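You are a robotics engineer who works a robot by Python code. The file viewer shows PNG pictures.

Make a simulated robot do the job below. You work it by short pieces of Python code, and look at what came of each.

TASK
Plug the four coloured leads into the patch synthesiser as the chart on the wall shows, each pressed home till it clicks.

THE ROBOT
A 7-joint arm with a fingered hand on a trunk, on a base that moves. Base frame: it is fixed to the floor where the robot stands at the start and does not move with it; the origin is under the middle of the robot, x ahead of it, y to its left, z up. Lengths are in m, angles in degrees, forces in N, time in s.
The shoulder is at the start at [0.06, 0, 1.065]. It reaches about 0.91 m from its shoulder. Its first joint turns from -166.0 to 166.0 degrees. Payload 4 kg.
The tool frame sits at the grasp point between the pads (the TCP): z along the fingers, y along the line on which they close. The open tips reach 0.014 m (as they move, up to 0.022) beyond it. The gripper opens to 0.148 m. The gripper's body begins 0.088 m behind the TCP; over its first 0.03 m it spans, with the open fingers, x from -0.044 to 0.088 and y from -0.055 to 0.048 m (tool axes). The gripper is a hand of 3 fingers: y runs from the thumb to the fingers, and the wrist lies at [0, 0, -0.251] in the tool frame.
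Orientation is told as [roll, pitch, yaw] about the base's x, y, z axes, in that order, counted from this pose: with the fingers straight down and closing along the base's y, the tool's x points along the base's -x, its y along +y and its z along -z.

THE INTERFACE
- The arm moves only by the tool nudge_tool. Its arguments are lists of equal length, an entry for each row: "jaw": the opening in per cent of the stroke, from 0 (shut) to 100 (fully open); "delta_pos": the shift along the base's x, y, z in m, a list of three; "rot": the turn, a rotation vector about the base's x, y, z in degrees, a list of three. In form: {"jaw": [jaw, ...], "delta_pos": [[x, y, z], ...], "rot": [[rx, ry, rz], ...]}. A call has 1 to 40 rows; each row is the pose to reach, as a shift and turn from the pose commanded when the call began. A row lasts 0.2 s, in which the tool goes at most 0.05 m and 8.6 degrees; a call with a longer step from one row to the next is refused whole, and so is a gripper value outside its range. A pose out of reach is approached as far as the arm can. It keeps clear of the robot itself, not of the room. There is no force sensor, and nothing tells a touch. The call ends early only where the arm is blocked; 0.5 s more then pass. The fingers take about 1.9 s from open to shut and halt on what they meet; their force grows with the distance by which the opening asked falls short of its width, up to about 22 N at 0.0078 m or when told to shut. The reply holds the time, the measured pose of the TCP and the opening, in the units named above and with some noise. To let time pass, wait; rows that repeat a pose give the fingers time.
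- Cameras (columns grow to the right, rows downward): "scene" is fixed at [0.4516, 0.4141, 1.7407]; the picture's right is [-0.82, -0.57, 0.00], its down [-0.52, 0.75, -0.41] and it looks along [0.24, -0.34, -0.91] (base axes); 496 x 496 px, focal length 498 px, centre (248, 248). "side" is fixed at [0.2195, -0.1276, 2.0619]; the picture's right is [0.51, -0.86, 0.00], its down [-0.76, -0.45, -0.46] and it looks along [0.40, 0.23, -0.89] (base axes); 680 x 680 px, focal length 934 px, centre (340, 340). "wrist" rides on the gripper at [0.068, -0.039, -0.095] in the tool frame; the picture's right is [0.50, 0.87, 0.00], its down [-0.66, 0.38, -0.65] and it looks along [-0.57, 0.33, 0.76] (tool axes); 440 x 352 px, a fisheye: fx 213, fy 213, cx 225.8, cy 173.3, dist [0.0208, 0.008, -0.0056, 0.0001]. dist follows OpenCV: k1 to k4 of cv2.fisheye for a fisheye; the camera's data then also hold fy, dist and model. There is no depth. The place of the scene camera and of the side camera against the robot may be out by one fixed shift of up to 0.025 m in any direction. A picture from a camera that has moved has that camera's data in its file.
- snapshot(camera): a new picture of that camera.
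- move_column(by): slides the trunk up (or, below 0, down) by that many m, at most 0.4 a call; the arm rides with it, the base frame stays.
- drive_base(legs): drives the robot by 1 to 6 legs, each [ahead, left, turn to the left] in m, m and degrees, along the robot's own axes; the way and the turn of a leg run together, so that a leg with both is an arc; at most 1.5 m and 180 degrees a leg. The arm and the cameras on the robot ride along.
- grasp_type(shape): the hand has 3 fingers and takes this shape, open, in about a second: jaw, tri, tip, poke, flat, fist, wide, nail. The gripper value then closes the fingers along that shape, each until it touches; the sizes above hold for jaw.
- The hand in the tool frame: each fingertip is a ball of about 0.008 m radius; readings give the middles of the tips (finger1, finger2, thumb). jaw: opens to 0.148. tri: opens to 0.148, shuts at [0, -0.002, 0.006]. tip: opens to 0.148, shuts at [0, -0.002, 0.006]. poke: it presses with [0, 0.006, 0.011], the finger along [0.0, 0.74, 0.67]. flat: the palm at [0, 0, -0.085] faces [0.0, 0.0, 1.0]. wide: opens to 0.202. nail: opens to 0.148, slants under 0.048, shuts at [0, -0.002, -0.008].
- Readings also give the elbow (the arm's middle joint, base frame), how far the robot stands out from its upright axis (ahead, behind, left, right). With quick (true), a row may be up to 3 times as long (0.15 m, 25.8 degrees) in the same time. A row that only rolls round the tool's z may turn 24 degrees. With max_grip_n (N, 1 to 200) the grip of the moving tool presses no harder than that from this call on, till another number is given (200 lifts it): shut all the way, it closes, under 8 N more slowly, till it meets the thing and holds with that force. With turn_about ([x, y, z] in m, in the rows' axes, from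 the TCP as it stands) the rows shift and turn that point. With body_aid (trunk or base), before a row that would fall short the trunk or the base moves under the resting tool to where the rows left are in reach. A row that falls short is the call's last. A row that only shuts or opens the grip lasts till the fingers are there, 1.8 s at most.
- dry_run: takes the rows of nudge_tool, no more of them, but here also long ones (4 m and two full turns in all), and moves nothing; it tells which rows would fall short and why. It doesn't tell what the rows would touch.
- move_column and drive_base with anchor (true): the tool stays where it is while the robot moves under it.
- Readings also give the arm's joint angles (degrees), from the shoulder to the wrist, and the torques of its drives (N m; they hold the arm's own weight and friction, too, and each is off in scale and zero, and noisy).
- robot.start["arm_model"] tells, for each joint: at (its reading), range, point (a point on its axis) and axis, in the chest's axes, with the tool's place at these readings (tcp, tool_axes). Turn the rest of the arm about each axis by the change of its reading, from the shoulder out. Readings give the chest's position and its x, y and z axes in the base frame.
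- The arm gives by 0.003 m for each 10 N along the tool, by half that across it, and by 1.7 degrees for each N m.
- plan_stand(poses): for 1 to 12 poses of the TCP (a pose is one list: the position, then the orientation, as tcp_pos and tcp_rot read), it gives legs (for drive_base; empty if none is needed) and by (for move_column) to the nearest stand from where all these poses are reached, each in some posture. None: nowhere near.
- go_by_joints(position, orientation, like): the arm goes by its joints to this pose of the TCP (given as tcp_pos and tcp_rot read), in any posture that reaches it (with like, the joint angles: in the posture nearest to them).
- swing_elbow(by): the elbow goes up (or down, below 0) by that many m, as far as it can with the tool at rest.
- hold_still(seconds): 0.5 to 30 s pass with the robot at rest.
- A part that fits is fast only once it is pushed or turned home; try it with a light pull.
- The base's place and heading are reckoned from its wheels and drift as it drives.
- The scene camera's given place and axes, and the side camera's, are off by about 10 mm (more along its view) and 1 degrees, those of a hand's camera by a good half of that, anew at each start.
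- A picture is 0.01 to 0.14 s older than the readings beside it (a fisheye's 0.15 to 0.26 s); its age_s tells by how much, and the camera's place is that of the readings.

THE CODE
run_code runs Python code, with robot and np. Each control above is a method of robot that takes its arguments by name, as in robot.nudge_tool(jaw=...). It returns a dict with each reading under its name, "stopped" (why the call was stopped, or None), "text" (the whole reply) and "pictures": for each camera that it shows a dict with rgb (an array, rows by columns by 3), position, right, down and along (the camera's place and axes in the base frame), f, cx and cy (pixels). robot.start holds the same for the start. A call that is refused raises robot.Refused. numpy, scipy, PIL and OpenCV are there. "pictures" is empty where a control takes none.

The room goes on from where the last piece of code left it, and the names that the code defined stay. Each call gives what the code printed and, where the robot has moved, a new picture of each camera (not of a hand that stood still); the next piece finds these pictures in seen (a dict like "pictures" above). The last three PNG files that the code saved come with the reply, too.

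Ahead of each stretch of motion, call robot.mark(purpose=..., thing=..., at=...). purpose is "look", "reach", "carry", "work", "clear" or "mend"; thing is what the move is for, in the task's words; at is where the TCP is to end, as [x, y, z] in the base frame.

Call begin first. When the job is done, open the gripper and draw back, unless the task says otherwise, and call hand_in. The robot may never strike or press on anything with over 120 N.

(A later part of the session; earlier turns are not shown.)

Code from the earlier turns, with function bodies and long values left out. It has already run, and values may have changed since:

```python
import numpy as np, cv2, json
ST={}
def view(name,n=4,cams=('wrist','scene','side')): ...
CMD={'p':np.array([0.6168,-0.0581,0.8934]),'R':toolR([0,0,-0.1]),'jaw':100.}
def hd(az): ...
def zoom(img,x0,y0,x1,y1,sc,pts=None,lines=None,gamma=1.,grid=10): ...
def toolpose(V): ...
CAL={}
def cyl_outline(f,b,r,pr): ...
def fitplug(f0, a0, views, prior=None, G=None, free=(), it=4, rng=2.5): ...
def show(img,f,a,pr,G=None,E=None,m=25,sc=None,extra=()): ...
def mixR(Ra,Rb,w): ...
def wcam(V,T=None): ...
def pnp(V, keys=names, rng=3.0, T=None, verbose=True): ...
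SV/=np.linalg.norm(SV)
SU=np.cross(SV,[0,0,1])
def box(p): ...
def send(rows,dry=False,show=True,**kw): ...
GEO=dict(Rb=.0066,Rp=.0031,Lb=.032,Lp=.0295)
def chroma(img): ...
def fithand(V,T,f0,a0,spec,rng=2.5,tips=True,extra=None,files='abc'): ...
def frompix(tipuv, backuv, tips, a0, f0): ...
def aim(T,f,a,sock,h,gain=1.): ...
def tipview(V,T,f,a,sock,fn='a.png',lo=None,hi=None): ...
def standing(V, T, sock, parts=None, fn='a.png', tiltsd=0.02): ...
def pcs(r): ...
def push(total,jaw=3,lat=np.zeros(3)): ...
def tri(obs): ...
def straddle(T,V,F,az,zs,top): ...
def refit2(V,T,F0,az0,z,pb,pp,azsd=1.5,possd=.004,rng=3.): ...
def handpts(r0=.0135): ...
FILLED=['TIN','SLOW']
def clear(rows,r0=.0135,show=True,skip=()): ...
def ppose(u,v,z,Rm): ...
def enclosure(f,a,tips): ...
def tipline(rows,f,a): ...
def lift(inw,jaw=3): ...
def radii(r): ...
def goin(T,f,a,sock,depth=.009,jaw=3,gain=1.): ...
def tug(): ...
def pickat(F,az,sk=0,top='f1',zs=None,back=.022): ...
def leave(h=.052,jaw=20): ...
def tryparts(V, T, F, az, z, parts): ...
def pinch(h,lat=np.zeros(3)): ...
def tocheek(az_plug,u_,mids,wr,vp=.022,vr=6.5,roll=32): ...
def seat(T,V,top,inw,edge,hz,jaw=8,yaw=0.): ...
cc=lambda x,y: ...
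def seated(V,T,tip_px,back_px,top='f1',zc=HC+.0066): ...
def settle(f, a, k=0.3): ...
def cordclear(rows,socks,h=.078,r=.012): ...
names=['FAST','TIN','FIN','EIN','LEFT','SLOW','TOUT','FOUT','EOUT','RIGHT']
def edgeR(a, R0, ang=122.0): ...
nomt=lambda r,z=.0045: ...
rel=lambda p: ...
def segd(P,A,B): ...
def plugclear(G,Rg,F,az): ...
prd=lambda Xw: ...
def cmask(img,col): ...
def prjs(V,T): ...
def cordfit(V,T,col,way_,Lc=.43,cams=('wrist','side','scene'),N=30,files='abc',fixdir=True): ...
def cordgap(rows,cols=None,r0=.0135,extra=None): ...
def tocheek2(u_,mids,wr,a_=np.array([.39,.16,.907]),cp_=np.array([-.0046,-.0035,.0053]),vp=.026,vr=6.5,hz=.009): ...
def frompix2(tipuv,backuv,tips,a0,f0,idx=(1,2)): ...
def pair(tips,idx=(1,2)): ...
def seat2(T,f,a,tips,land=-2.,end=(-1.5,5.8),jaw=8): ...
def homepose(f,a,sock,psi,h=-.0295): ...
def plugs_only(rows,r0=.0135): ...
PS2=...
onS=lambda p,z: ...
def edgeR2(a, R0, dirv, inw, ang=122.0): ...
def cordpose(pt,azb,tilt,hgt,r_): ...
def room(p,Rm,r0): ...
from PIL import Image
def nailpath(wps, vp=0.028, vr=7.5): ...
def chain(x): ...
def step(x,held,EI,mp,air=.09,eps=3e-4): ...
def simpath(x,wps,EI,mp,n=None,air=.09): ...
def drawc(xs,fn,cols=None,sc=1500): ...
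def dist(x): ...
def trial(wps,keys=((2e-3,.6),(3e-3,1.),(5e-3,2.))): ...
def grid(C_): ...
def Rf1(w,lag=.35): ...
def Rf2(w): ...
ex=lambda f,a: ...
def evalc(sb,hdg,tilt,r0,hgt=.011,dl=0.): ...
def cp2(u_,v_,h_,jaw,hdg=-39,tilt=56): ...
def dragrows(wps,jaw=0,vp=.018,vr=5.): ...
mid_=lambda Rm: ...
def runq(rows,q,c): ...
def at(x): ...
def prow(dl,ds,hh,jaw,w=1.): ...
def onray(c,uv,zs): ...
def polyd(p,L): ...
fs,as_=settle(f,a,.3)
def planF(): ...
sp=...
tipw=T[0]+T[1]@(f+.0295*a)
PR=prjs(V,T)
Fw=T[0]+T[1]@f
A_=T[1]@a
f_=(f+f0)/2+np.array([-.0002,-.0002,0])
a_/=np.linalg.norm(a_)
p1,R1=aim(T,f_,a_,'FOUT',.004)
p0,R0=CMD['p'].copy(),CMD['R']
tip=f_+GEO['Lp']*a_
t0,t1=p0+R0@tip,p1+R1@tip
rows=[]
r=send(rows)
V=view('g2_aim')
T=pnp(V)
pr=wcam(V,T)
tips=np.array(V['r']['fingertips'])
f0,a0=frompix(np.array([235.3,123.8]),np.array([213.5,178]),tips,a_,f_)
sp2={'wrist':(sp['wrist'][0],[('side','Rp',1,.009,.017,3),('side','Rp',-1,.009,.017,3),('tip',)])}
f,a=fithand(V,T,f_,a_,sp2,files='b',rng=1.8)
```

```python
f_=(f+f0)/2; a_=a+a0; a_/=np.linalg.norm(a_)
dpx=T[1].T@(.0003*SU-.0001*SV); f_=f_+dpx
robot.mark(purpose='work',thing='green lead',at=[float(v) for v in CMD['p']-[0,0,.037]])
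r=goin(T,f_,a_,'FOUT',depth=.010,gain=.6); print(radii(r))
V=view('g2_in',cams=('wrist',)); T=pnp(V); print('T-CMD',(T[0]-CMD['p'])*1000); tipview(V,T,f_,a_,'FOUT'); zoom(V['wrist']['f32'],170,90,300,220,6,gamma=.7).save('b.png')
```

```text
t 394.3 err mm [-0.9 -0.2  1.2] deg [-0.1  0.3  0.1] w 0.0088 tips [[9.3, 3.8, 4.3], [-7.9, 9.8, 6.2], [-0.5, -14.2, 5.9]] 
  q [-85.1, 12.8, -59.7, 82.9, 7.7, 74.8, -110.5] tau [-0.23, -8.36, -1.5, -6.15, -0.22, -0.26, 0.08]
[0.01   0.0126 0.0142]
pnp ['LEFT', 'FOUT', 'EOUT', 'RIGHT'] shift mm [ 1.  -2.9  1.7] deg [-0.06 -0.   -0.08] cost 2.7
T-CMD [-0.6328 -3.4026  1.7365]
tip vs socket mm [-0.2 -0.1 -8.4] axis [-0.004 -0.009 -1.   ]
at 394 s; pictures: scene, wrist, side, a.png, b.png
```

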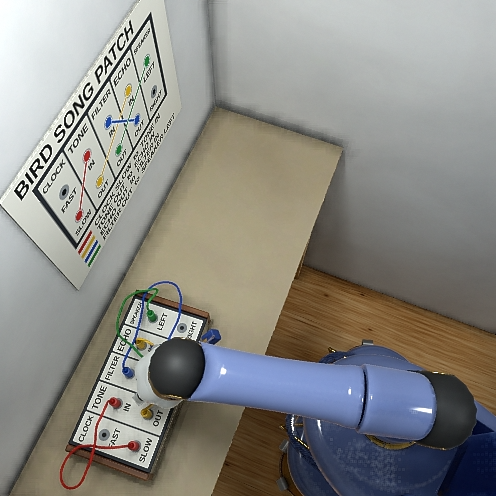

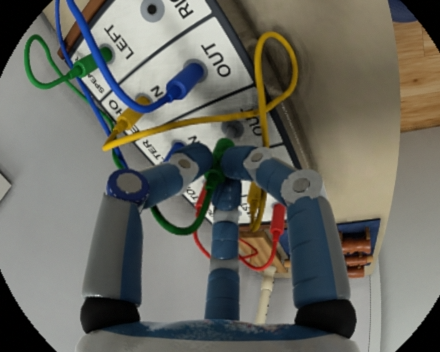

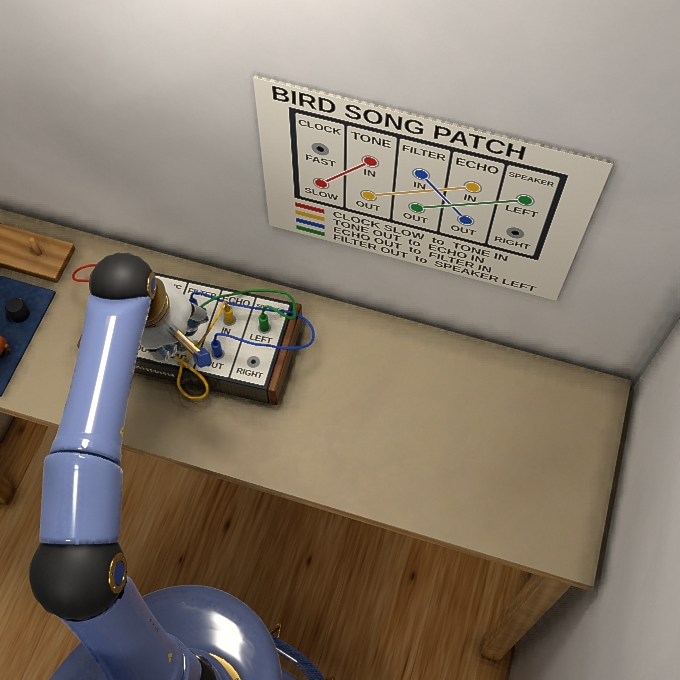

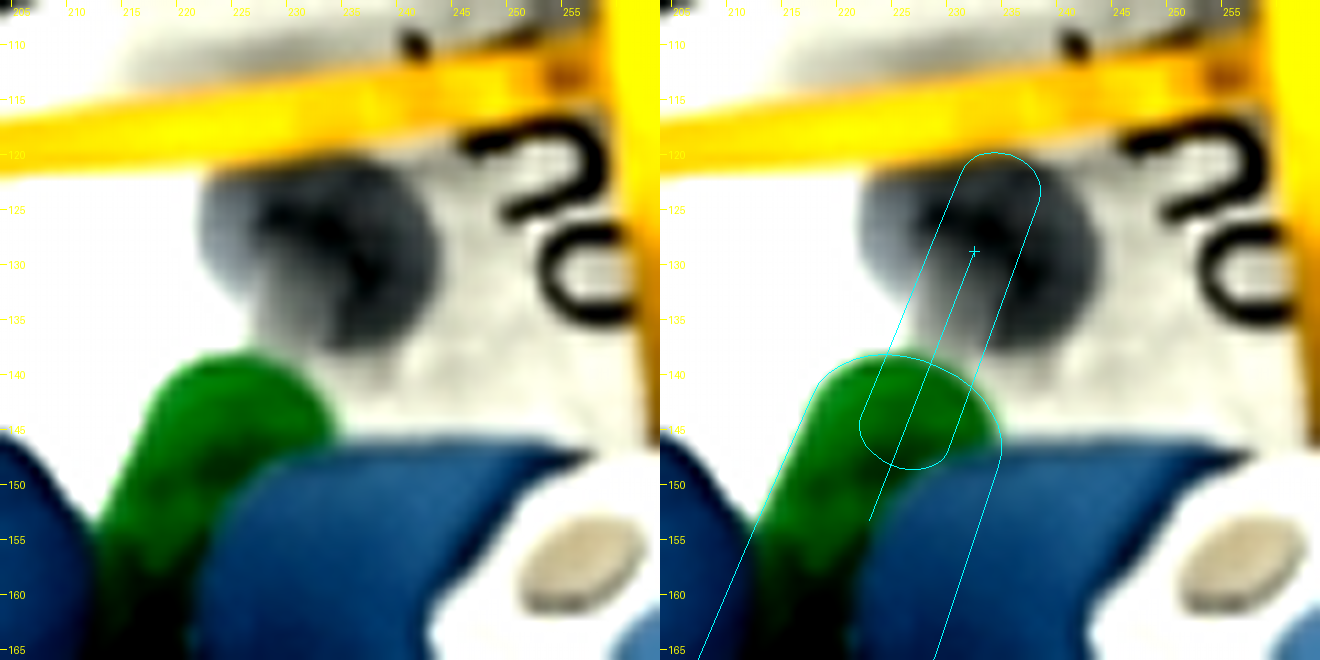

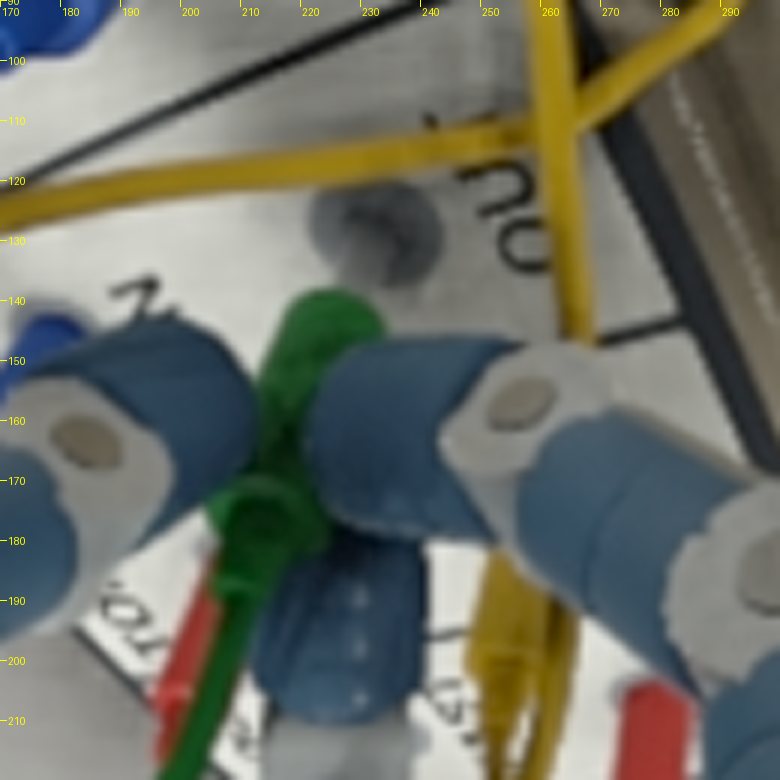

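```python
p0=CMD['p'].copy(); Rm=CMD['R']; dv=T[1]@np.array([-.0036,-.0014,0]); dv[2]=0; print(dv@SU,dv@SV)
rows=[(p0-[0,0,.004]+.15*dv,Rm,3),(p0-[0,0,.009]+.35*dv,Rm,3),(p0-[0,0,.009]+.35*dv,Rm,3),(p0-[0,0,.009]+.6*dv,Rm,9),(p0-[0,0,.010]+dv,Rm,13),(p0-[0,0,.013]+dv,Rm,13)]
print(plugs_only(rows,.0178))
r=send(rows); print(radii(r))
V=view('g2_regrip',cams=('wrist',)); T=pnp(V); print('T-CMD',(T[0]-CMD['p'])*1000); zoom(V['wrist']['f32'],170,90,300,220,7,gamma=.6).save('b.png')
```

```text
0.003667618508487698 0.0006044111263462608
{'TIN': 35, 'SLOW': 58, 'EOUT': 11, 'FIN': 38, 'EIN': 35, 'TOUT': 11, 'LEFT': 71}
t 396.1 err mm [-0.9 -1.2  0.8] deg [ 0.2 -0.1  0.1] w 0.0203 tips [[14.3, 9.0, 5.6], [-15.9, 8.8, 6.0], [0.8, -18.6, 5.9]] 
  q [-85.0, 12.8, -59.3, 85.2, 7.7, 71.9, -110.4] tau [-0.21, -8.32, -1.49, -6.09, -0.17, -0.3, 0.08]
[0.0169 0.0182 0.0186]
too few sockets ['EOUT']
T-CMD [-0.9892 -1.0495  1.0963]
at 396 s; pictures: scene, wrist, side, b.png
```

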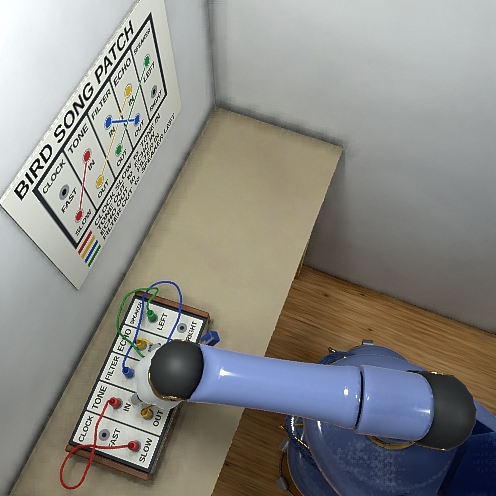

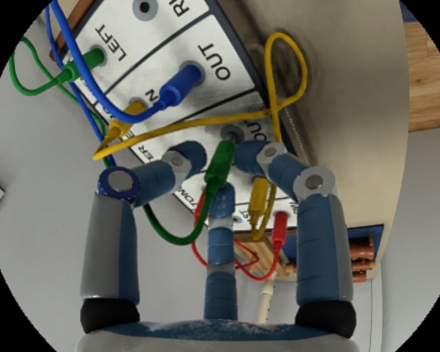

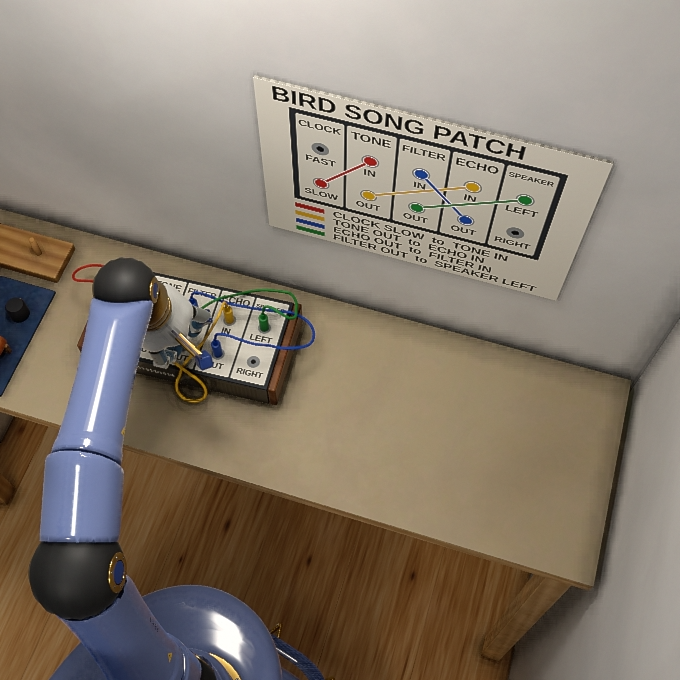

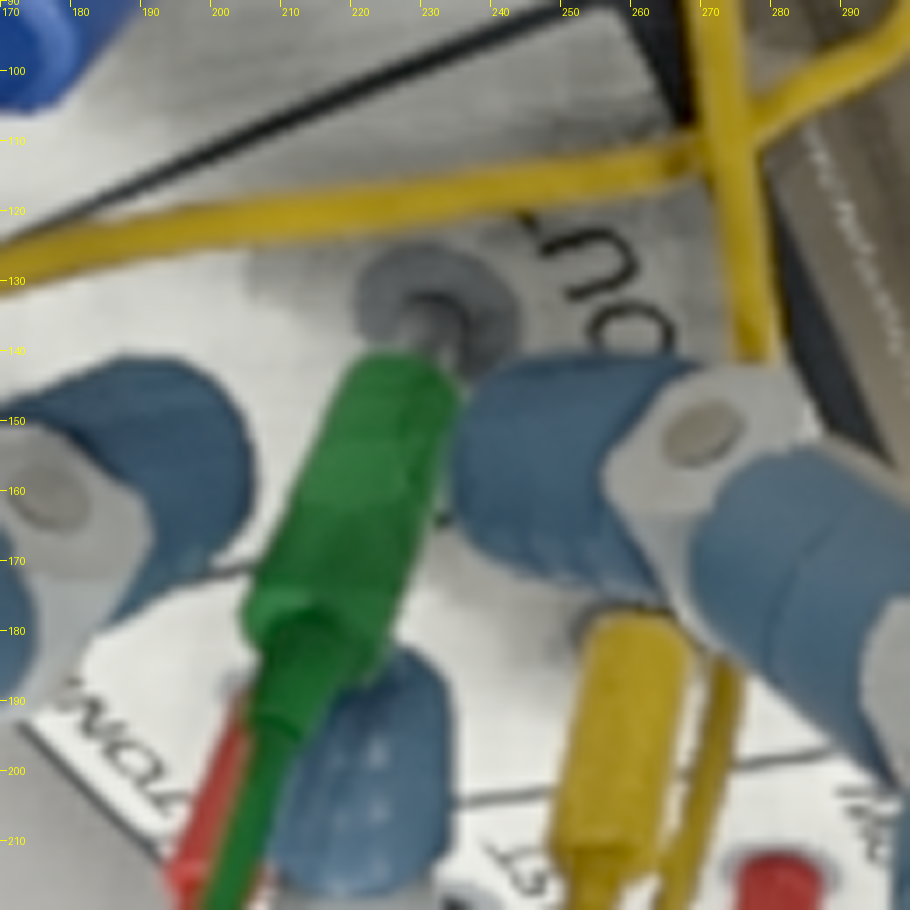

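```python
print(CMD)
print(toolpose(V))
print(FILLED)
```

```text
{'p': array([0.6551, 0.3901, 0.854 ]), 'R': array([[-0.652 , -0.7075,  0.2726],
       [-0.7198,  0.6906,  0.0704],
       [-0.2381, -0.1504, -0.9595]]), 'jaw': 13}
(array([0.6542, 0.389 , 0.8551]), array([[-0.6486, -0.7097,  0.2752],
       [-0.7216,  0.6883,  0.0745],
       [-0.2423, -0.1502, -0.9585]]))
['TIN', 'SLOW', 'EOUT', 'FIN', 'EIN', 'TOUT', 'LEFT']
at 396 s; pictures: none, as the robot has not moved
```

```python
V=view('g2_regrip2')
T=(CMD['p']+np.array([-.0007,-.0036,.0012]),toolpose(V)[1])
standing(V,T,'FOUT',fn='a.png')
print('socket in tool frame',((CAL['X']['FOUT']-T[0])@T[1]*1000).round(1),'up in tool',(np.array([0,0,1.])@T[1]).round(3))
print(np.array(ST['r']['fingertips']))
tips=T[0]+np.array(ST['r']['fingertips'])@T[1].T
print('tips rel socket (box)',((np.array([box(t) for t in tips])-box(CAL['X']['FOUT']))*1000).round(1))
Image.fromarray(np.clip(V['wrist']['f32'],0,255).astype(np.uint8)).resize((1100,880),Image.LANCZOS).save('b.png')
Image.fromarray(np.clip(V['side']['f32'],0,255).astype(np.uint8)).resize((1020,1020),Image.LANCZOS).save('c.png')
```

```text
FOUT barrel front over panel mm 0.7 side [ 0.1 -0. ] axis [-0.026  0.004 -1.   ] cost 1.3
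socket in tool frame [ 8.6  4.7 40. ] up in tool [-0.242 -0.15  -0.959]
[[ 0.0143  0.009   0.0056]
 [-0.0159  0.0088  0.006 ]
 [ 0.0008 -0.0186  0.0059]]
tips rel socket (box) [[-16.5   1.1  31. ]
 [  8.7  16.1  37.9]
 [  8.  -15.9  38.1]]
at 396 s; pictures: a.png, b.png, c.png
```

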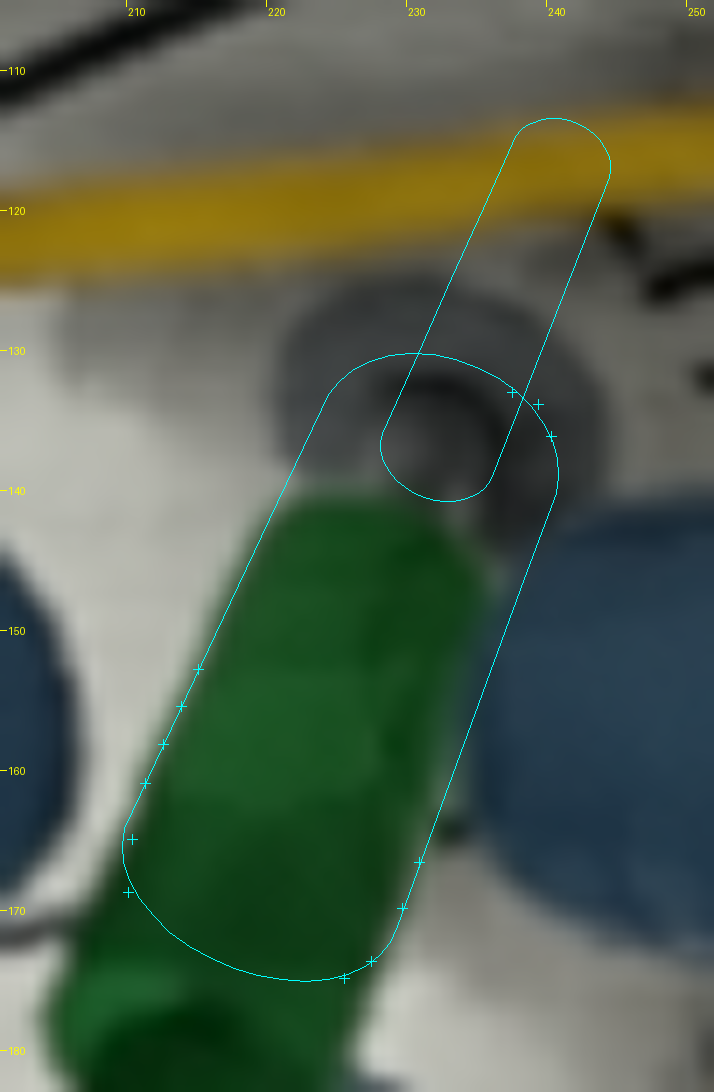

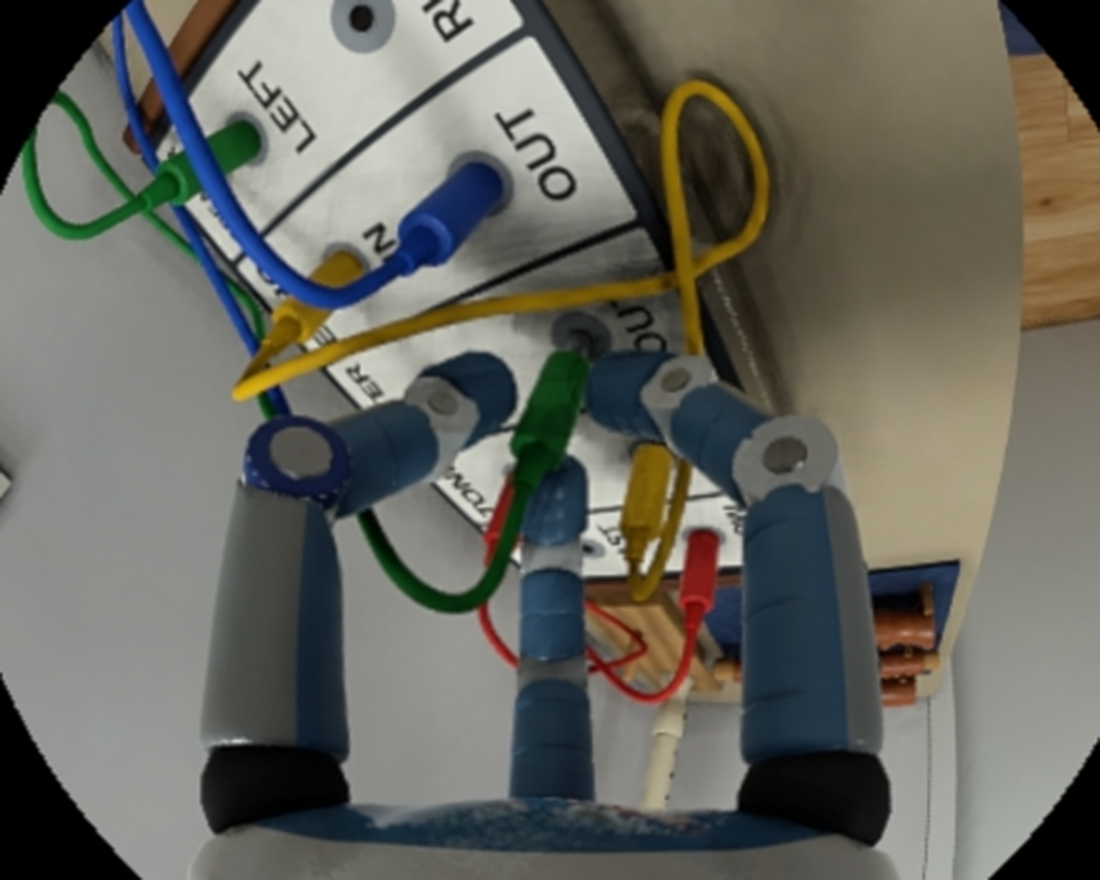

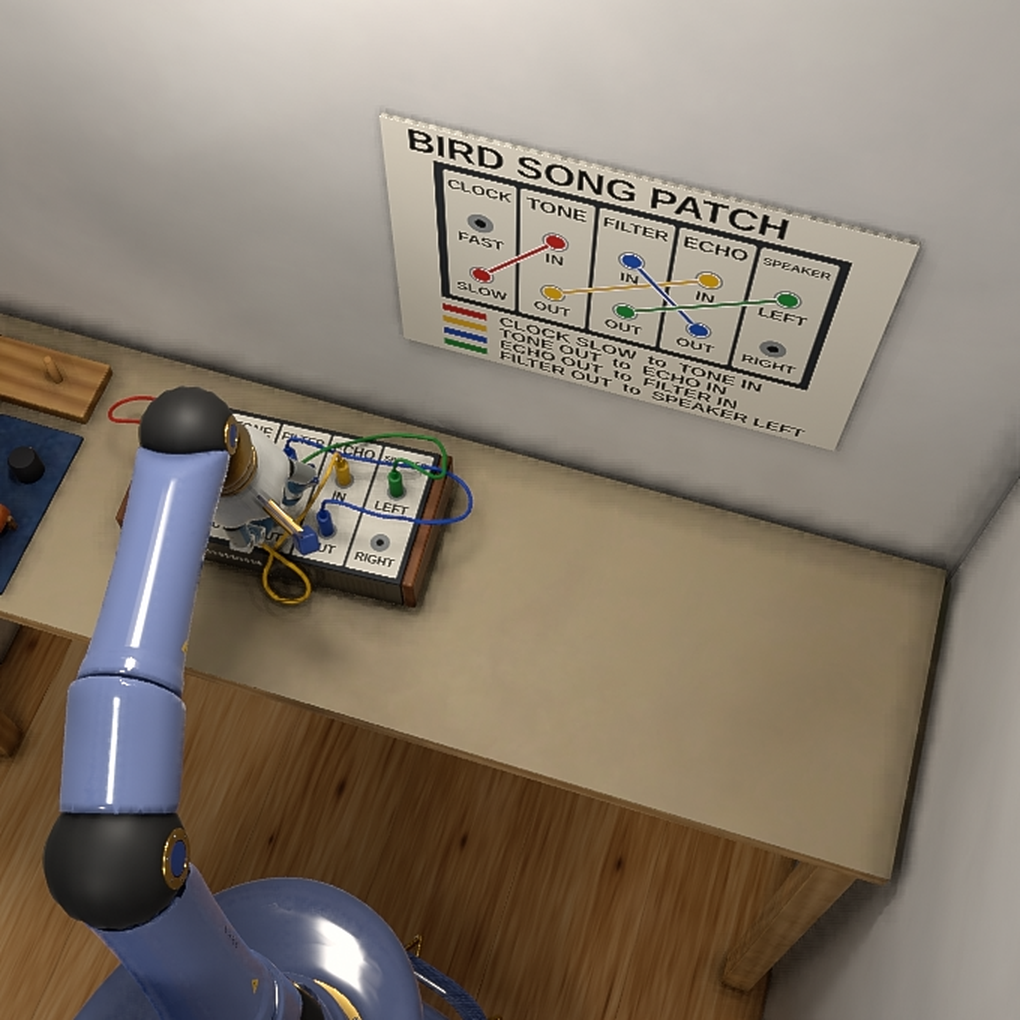

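```python
def standing2(V,T,sock,h0,parts=None,fn='a.png',tiltsd=.05,rng=2.5):
    S_=CAL['X'][sock]; img=V['wrist']['f32']; tp,tR=T; o=tp+tR@CAL['mp']; pr=wcam(V,T)
    pb=parts or [('side','Rb',-1,-.030,-.004,8),('side','Rb',1,-.031,-.022,3),('front',[-40,-20,0,20,35,50]),('back',[-110,-125,110,125])]
    pri=lambda f,a:np.r_[(f+a*(f-S_)[2]-S_)[:2]/.0004,a[:2]/tiltsd]
    f,a,Gx,E,so=fitplug(S_+[0,0,h0],np.array([0,0,-1.]),[(chroma(img),o,pr,pb,.3)],pri,rng=rng)
    print(sock,'barrel front over panel mm',round((f-S_)[2]*1000,1),'side',((box(f)-box(S_))[:2]*1000).round(1),'axis',a.round(3),'cost',round(so.cost,1))
    if fn: show(img,f,a,pr,E=E[0],m=8).save(fn)
    return f,a
f,a=standing2(V,T,'FOUT',.012,rng=3)
print('in hand',((f-T[0])@T[1]*1000).round(1),(a@T[1]).round(3))
for t in tips:
    d=t-f; s=d@a; print('tip along',round(s*1000,1),'radial',round(np.linalg.norm(d-s*a)*1000,1))
```

```text
FOUT barrel front over panel mm 12.2 side [ 0.6 -0.1] axis [-0.018  0.006 -1.   ] cost 8.7
in hand [ 5.3  2.6 28.5] [0.25  0.167 0.954]
tip along -18.5 radial 17.5
tip along -25.7 radial 18.2
tip along -26.2 radial 17.1
at 396 s; pictures: a.png
```

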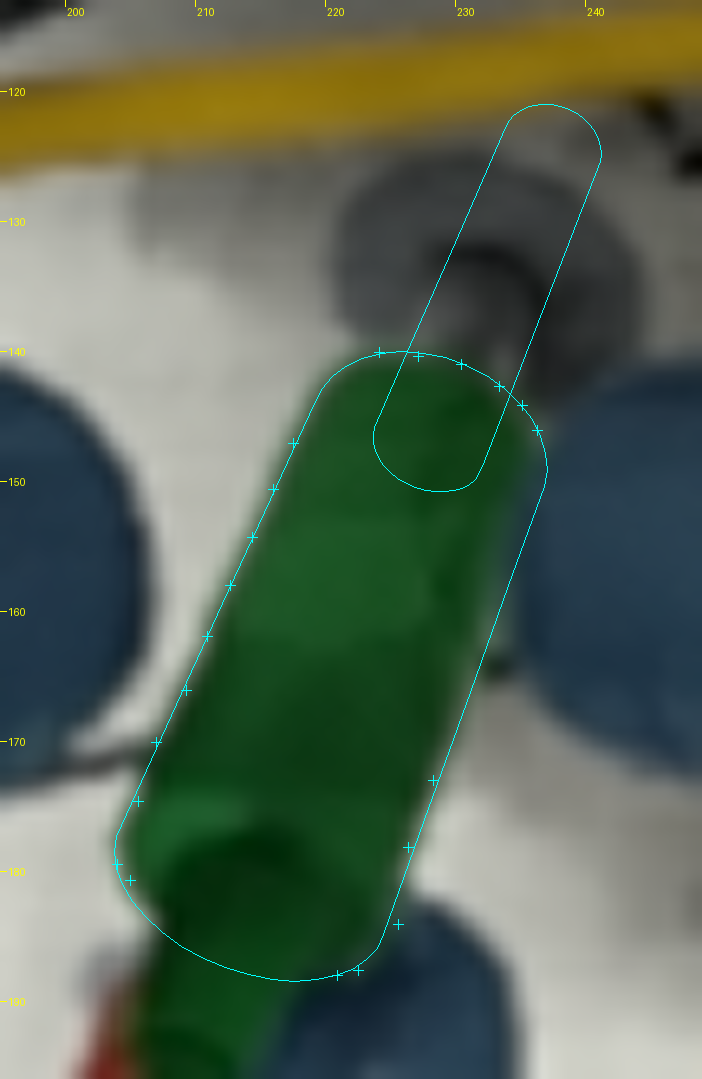

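```python
robot.mark(purpose='work',thing='green lead: press its plug home in FILTER OUT',at=[float(v) for v in CMD['p']-[0,0,.0145]])
p0=CMD['p'].copy(); R_=CMD['R']
r=send([(p0-[0,0,.002],R_,10),(p0-[0,0,.002],R_,3),(p0-[0,0,.002],R_,3)],max_grip_n=11)
print(radii(r))
V=view('g2_regrip3',cams=('wrist',))
T=(CMD['p']+np.array([-.0007,-.0036,.0012]),toolpose(V)[1])
f,a=standing2(V,T,'FOUT',.012,rng=3,parts=[('side','Rb',-1,-.031,-.024,4),('side','Rb',1,-.031,-.027,2),('front',[-20,0,20,35]),('back',[-110,-125,110,125])])
print('in hand',((f-T[0])@T[1]*1000).round(1),(a@T[1]).round(3))
Image.fromarray(np.clip(V['wrist']['f32'],0,255).astype(np.uint8)).resize((1100,880),Image.LANCZOS).save('b.png')
```

```text
t 397.6 err mm [-2.1 -1.4 -0.3] deg [ 0.2 -0.   0.1] w 0.014 tips [[9.7, 6.0, 3.6], [-11.2, 7.4, 4.4], [-0.2, -13.2, 5.0]] 
  q [-85.1, 12.7, -59.2, 85.7, 7.6, 71.6, -110.3] tau [0.16, -8.22, -1.66, -7.08, -0.12, -0.49, 0.04]
[0.0114 0.0134 0.0132]
FOUT barrel front over panel mm 14.8 side [-0.4 -0.1] axis [ 0.021  0.013 -1.   ] cost 4.8
in hand [ 4.9  2.3 23.8] [0.216 0.145 0.966]
at 398 s; pictures: scene, wrist, side, a.png, b.png
```

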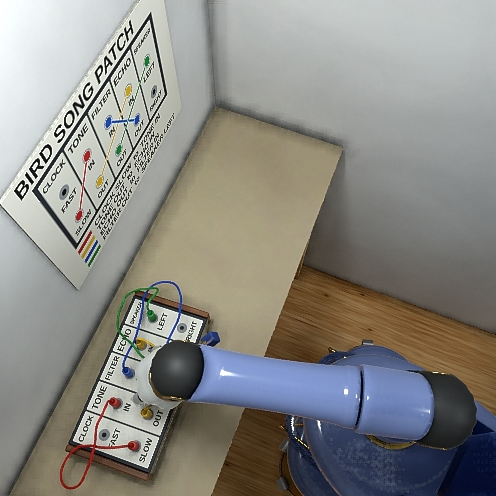

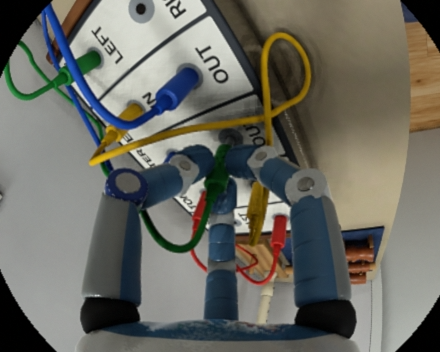

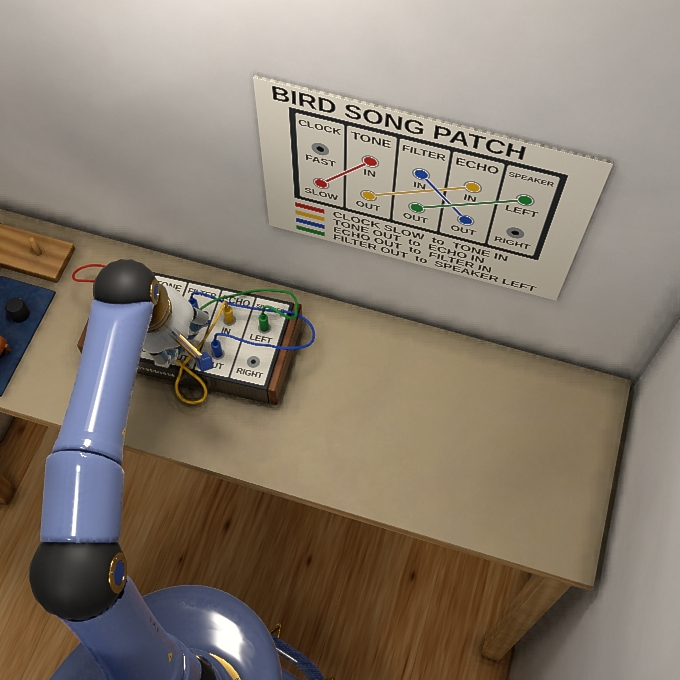

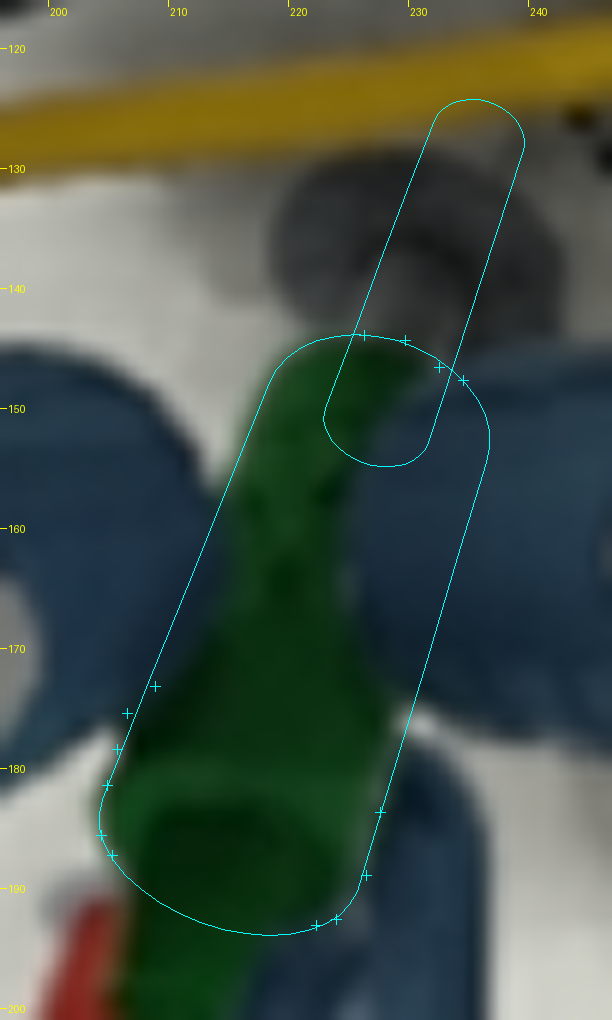

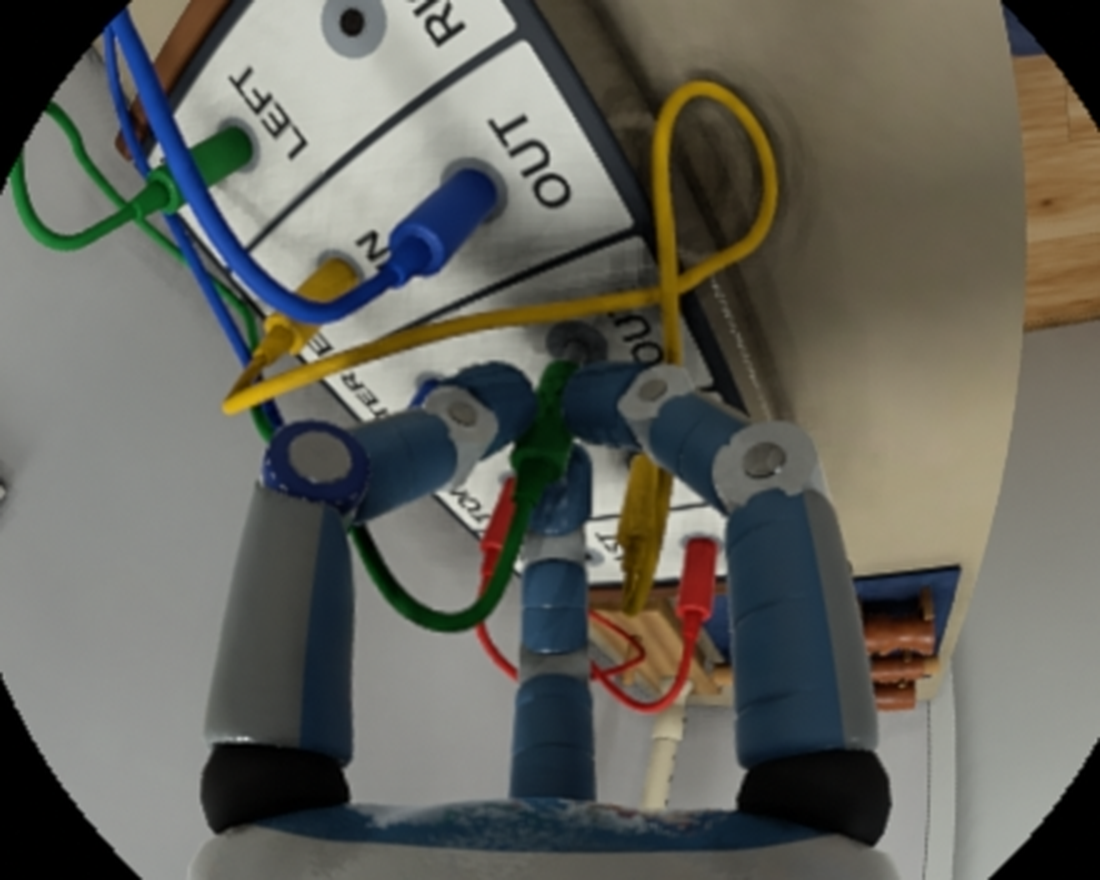

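```python
r=push(.0225)
print(radii(r))
V=view('g2_push',cams=('wrist',))
T=pnp(V)
print('T-CMD',((T[0]-CMD['p'])*1000).round(1))
standing(V,T,'FOUT',parts=PS2)
Image.fromarray(np.clip(V['wrist']['f32'],0,255).astype(np.uint8)).resize((1100,880),Image.LANCZOS).save('b.png')
```

```text
t 399.4 err mm [-2.3 -1.5  7.8] deg [ 0.3 -0.4  0. ] w 0.0137 tips [[8.4, 5.3, 2.8], [-11.2, 7.4, 4.4], [0.6, -12.5, 5.3]] 
  q [-85.3, 12.3, -58.7, 88.9, 7.1, 68.4, -109.9] tau [0.55, -3.09, -0.16, -1.4, 0.11, 0.31, 0.0]
[0.0099 0.0134 0.0125]
pnp ['EIN', 'LEFT', 'SLOW', 'TOUT', 'EOUT', 'RIGHT'] shift mm [-0.5 -2.2  0.3] deg [-0.14  0.01 -0.08] cost 1.6
T-CMD [-1.6 -4.6  8.4]
FOUT barrel front over panel mm -0.1 side [ 0.1 -0.1] axis [ 0.022 -0.01  -1.   ] cost 5.7
at 399 s; pictures: scene, wrist, side, a.png, b.png
```

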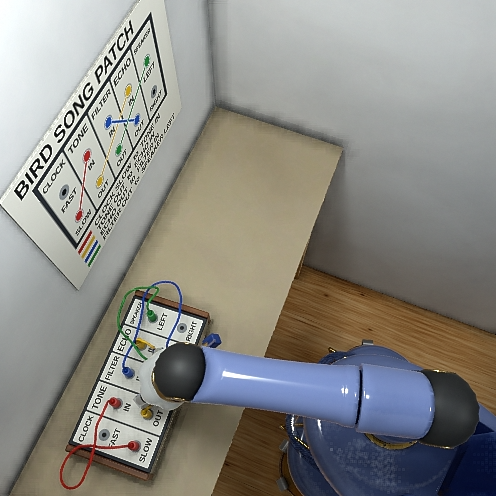

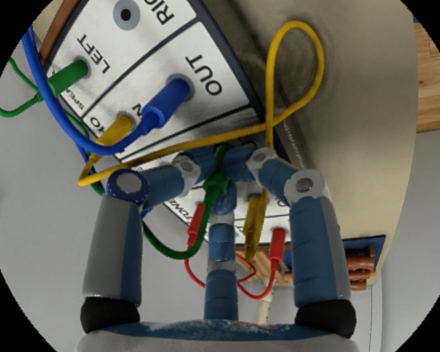

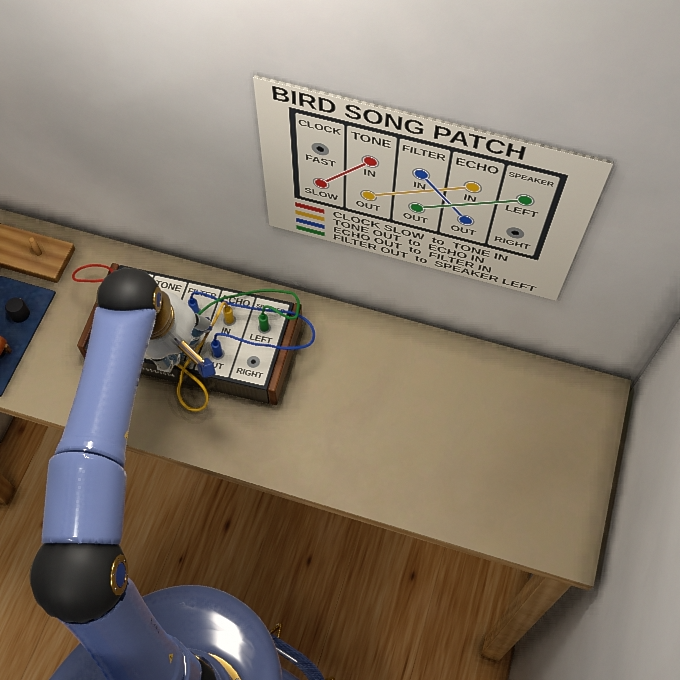

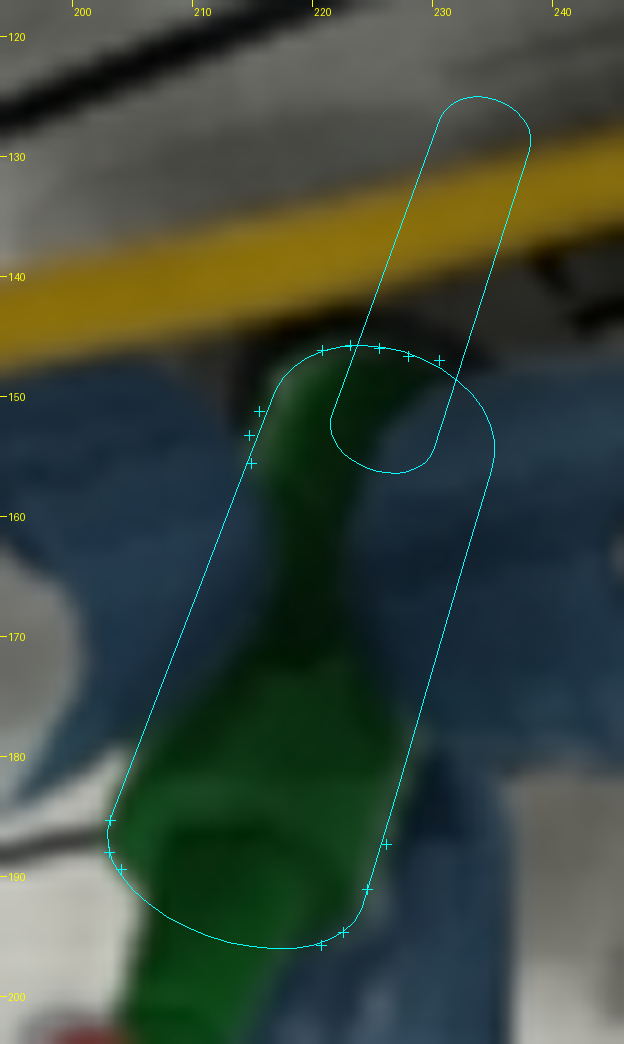

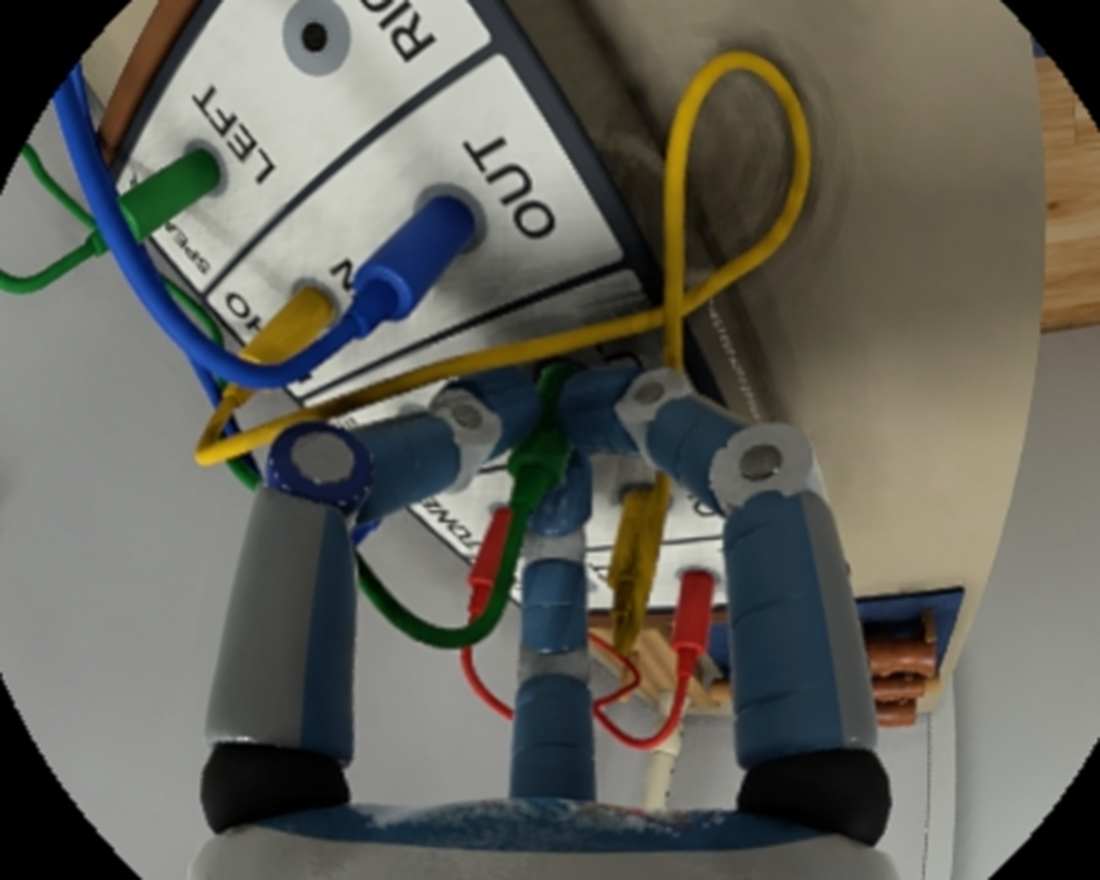

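```python
p0=CMD['p'].copy(); R_=CMD['R']
r=send([(p0+[0,0,h],R_,3) for h in (.005,.0095,.0122)])
print(radii(r))
V=view('g2_tug',cams=('wrist',))
T=pnp(V)
print('T-CMD',((T[0]-CMD['p'])*1000).round(1))
standing(V,T,'FOUT',parts=PS2)
```

```text
t 400.3 err mm [-1.8 -1.1 -1.4] deg [0.1 0.1 0.2] w 0.0136 tips [[9.6, 5.7, 4.1], [-9.4, 7.3, 5.2], [0.6, -12.5, 5.3]] 
  q [-84.7, 12.4, -58.3, 87.9, 7.2, 69.6, -110.0] tau [0.51, -10.45, -2.25, -10.45, -0.2, -1.07, 0.0]
[0.0112 0.0119 0.0125]
pnp ['LEFT', 'EOUT', 'RIGHT'] shift mm [-0.3 -2.3 -0.8] deg [-0.01  0.1  -0.08] cost 2.1
T-CMD [-1.4 -4.4 -2.1]
FOUT barrel front over panel mm 0.5 side [ 0.4 -0.2] axis [ 0.057  0.003 -0.998] cost 6.4
at 400 s; pictures: scene, wrist, side, a.png
```

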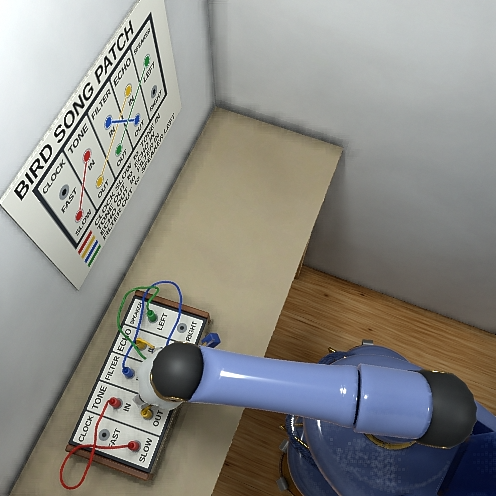

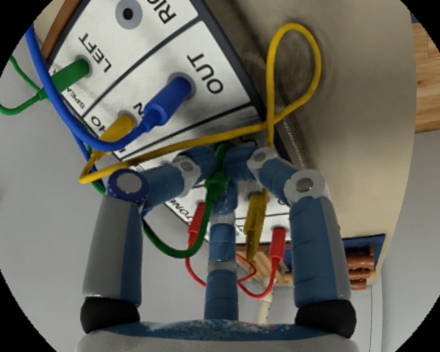

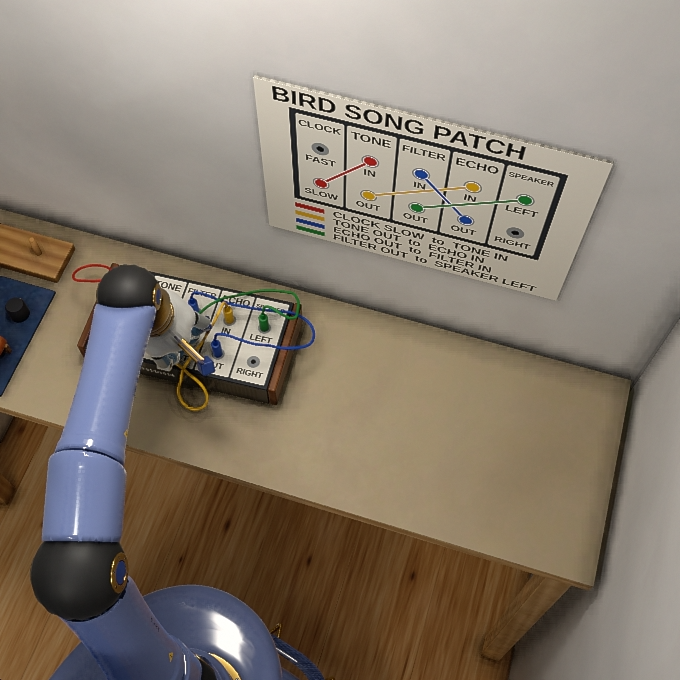

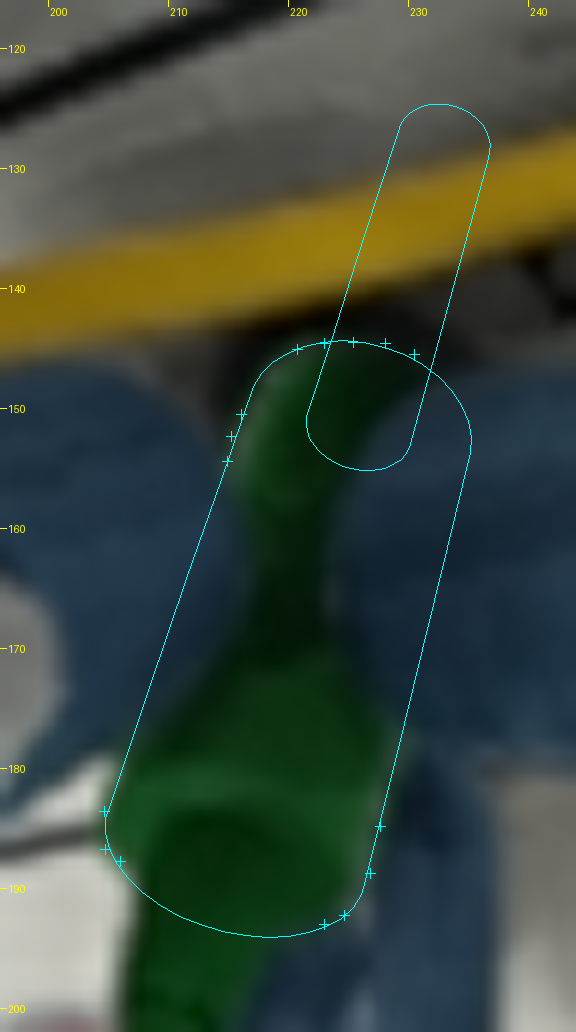

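```python
p0=CMD['p'].copy(); R_=CMD['R']
print('box',box(p0), 'tool z in box',[round(float(R_[:,2]@v),3) for v in (SU,SV)])
up=[(p0+[0,0,-.002],R_,9),(p0+[0,0,-.002],R_,15)]+[(p0+[0,0,h],R_,j) for h,j in ((.004,16),(.018,17),(.04,18),(.066,19),(.09,20),(.108,21),(.118,22))]
print(plugs_only(up,.0205)); clear(up,.0205)
send(up,dry=True)
```

```text
box [-0.0293  0.0039  0.0276] tool z in box [0.281, -0.011]
{'TIN': 32, 'SLOW': 51, 'EOUT': 4, 'FIN': 38, 'EIN': 32, 'TOUT': 5, 'LEFT': 65}
1:EOUT/th1 5 | 2:EOUT/th1 5 | 3:EOUT/th1 8 | 4:TOUT/f21 15 | 5:EOUT/th0 31 | 6:EOUT/th0 52 | 7:TOUT/f20 74 | 8:TOUT/f20 90 | 9:EOUT/f10 100
every row is in reach
at 400 s; pictures: scene, wrist, side
```

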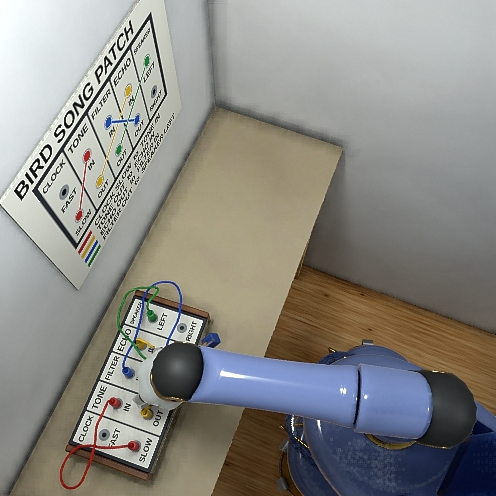

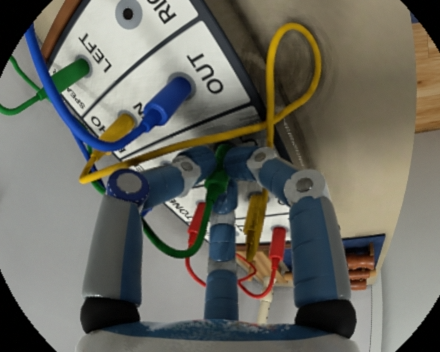

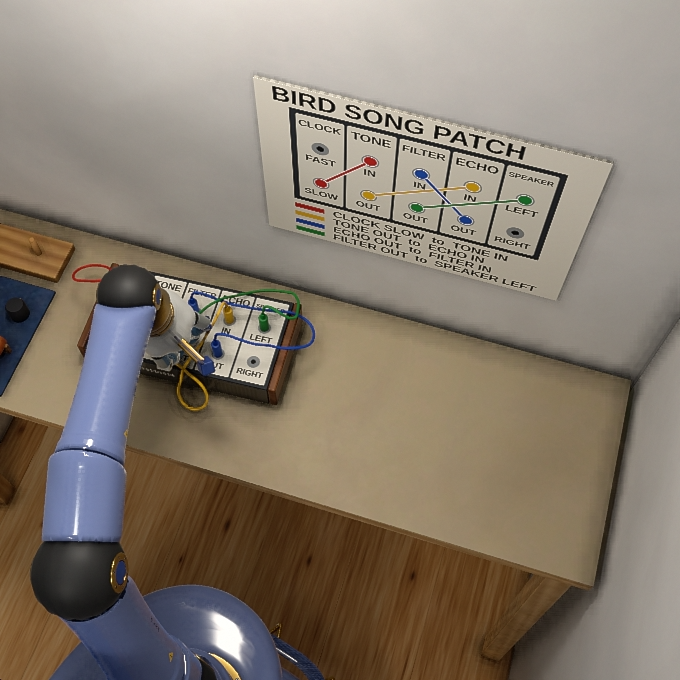

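```python
FILLED.append('FOUT')
p0=CMD['p'].copy(); R_=CMD['R']
up=[(p0+[0,0,-.002],R_,8),(p0+[0,0,-.002],R_,14)]+[(p0+[0,0,h],R_,j) for h,j in ((.004,15),(.018,16),(.04,17),(.066,19),(.09,21),(.108,23),(.118,25))]
robot.mark(purpose='clear',thing='green lead: let go and rise out of the cords',at=[float(v) for v in up[-1][0]])
r=send(up,max_grip_n=8)
V=view('g2_up')
Image.fromarray(np.clip(V['wrist']['f32'],0,255).astype(np.uint8)).resize((1100,880),Image.LANCZOS).save('a.png')
Image.fromarray(np.clip(V['side']['f32'],0,255).astype(np.uint8)).crop((50,230,350,450)).resize((1200,880),Image.LANCZOS).save('b.png')
Image.fromarray(np.clip(V['scene']['f32'],0,255).astype(np.uint8)).crop((40,265,260,496)).resize((1100,1155),Image.LANCZOS).save('c.png')
```

```text
t 403.0 err mm [-3.9 -1.4  2.3] deg [ 0.1 -0.2  0. ] w 0.0362 tips [[23.3, 13.0, 6.5], [-22.8, 13.9, 5.8], [0.8, -25.8, 6.1]] 
  q [-74.6, 18.1, -57.9, 59.5, 13.8, 93.5, -113.8] tau [0.33, -10.07, -1.88, -5.5, -0.06, -0.37, 0.04]
at 403 s; pictures: scene, wrist, side, a.png, b.png, c.png
```

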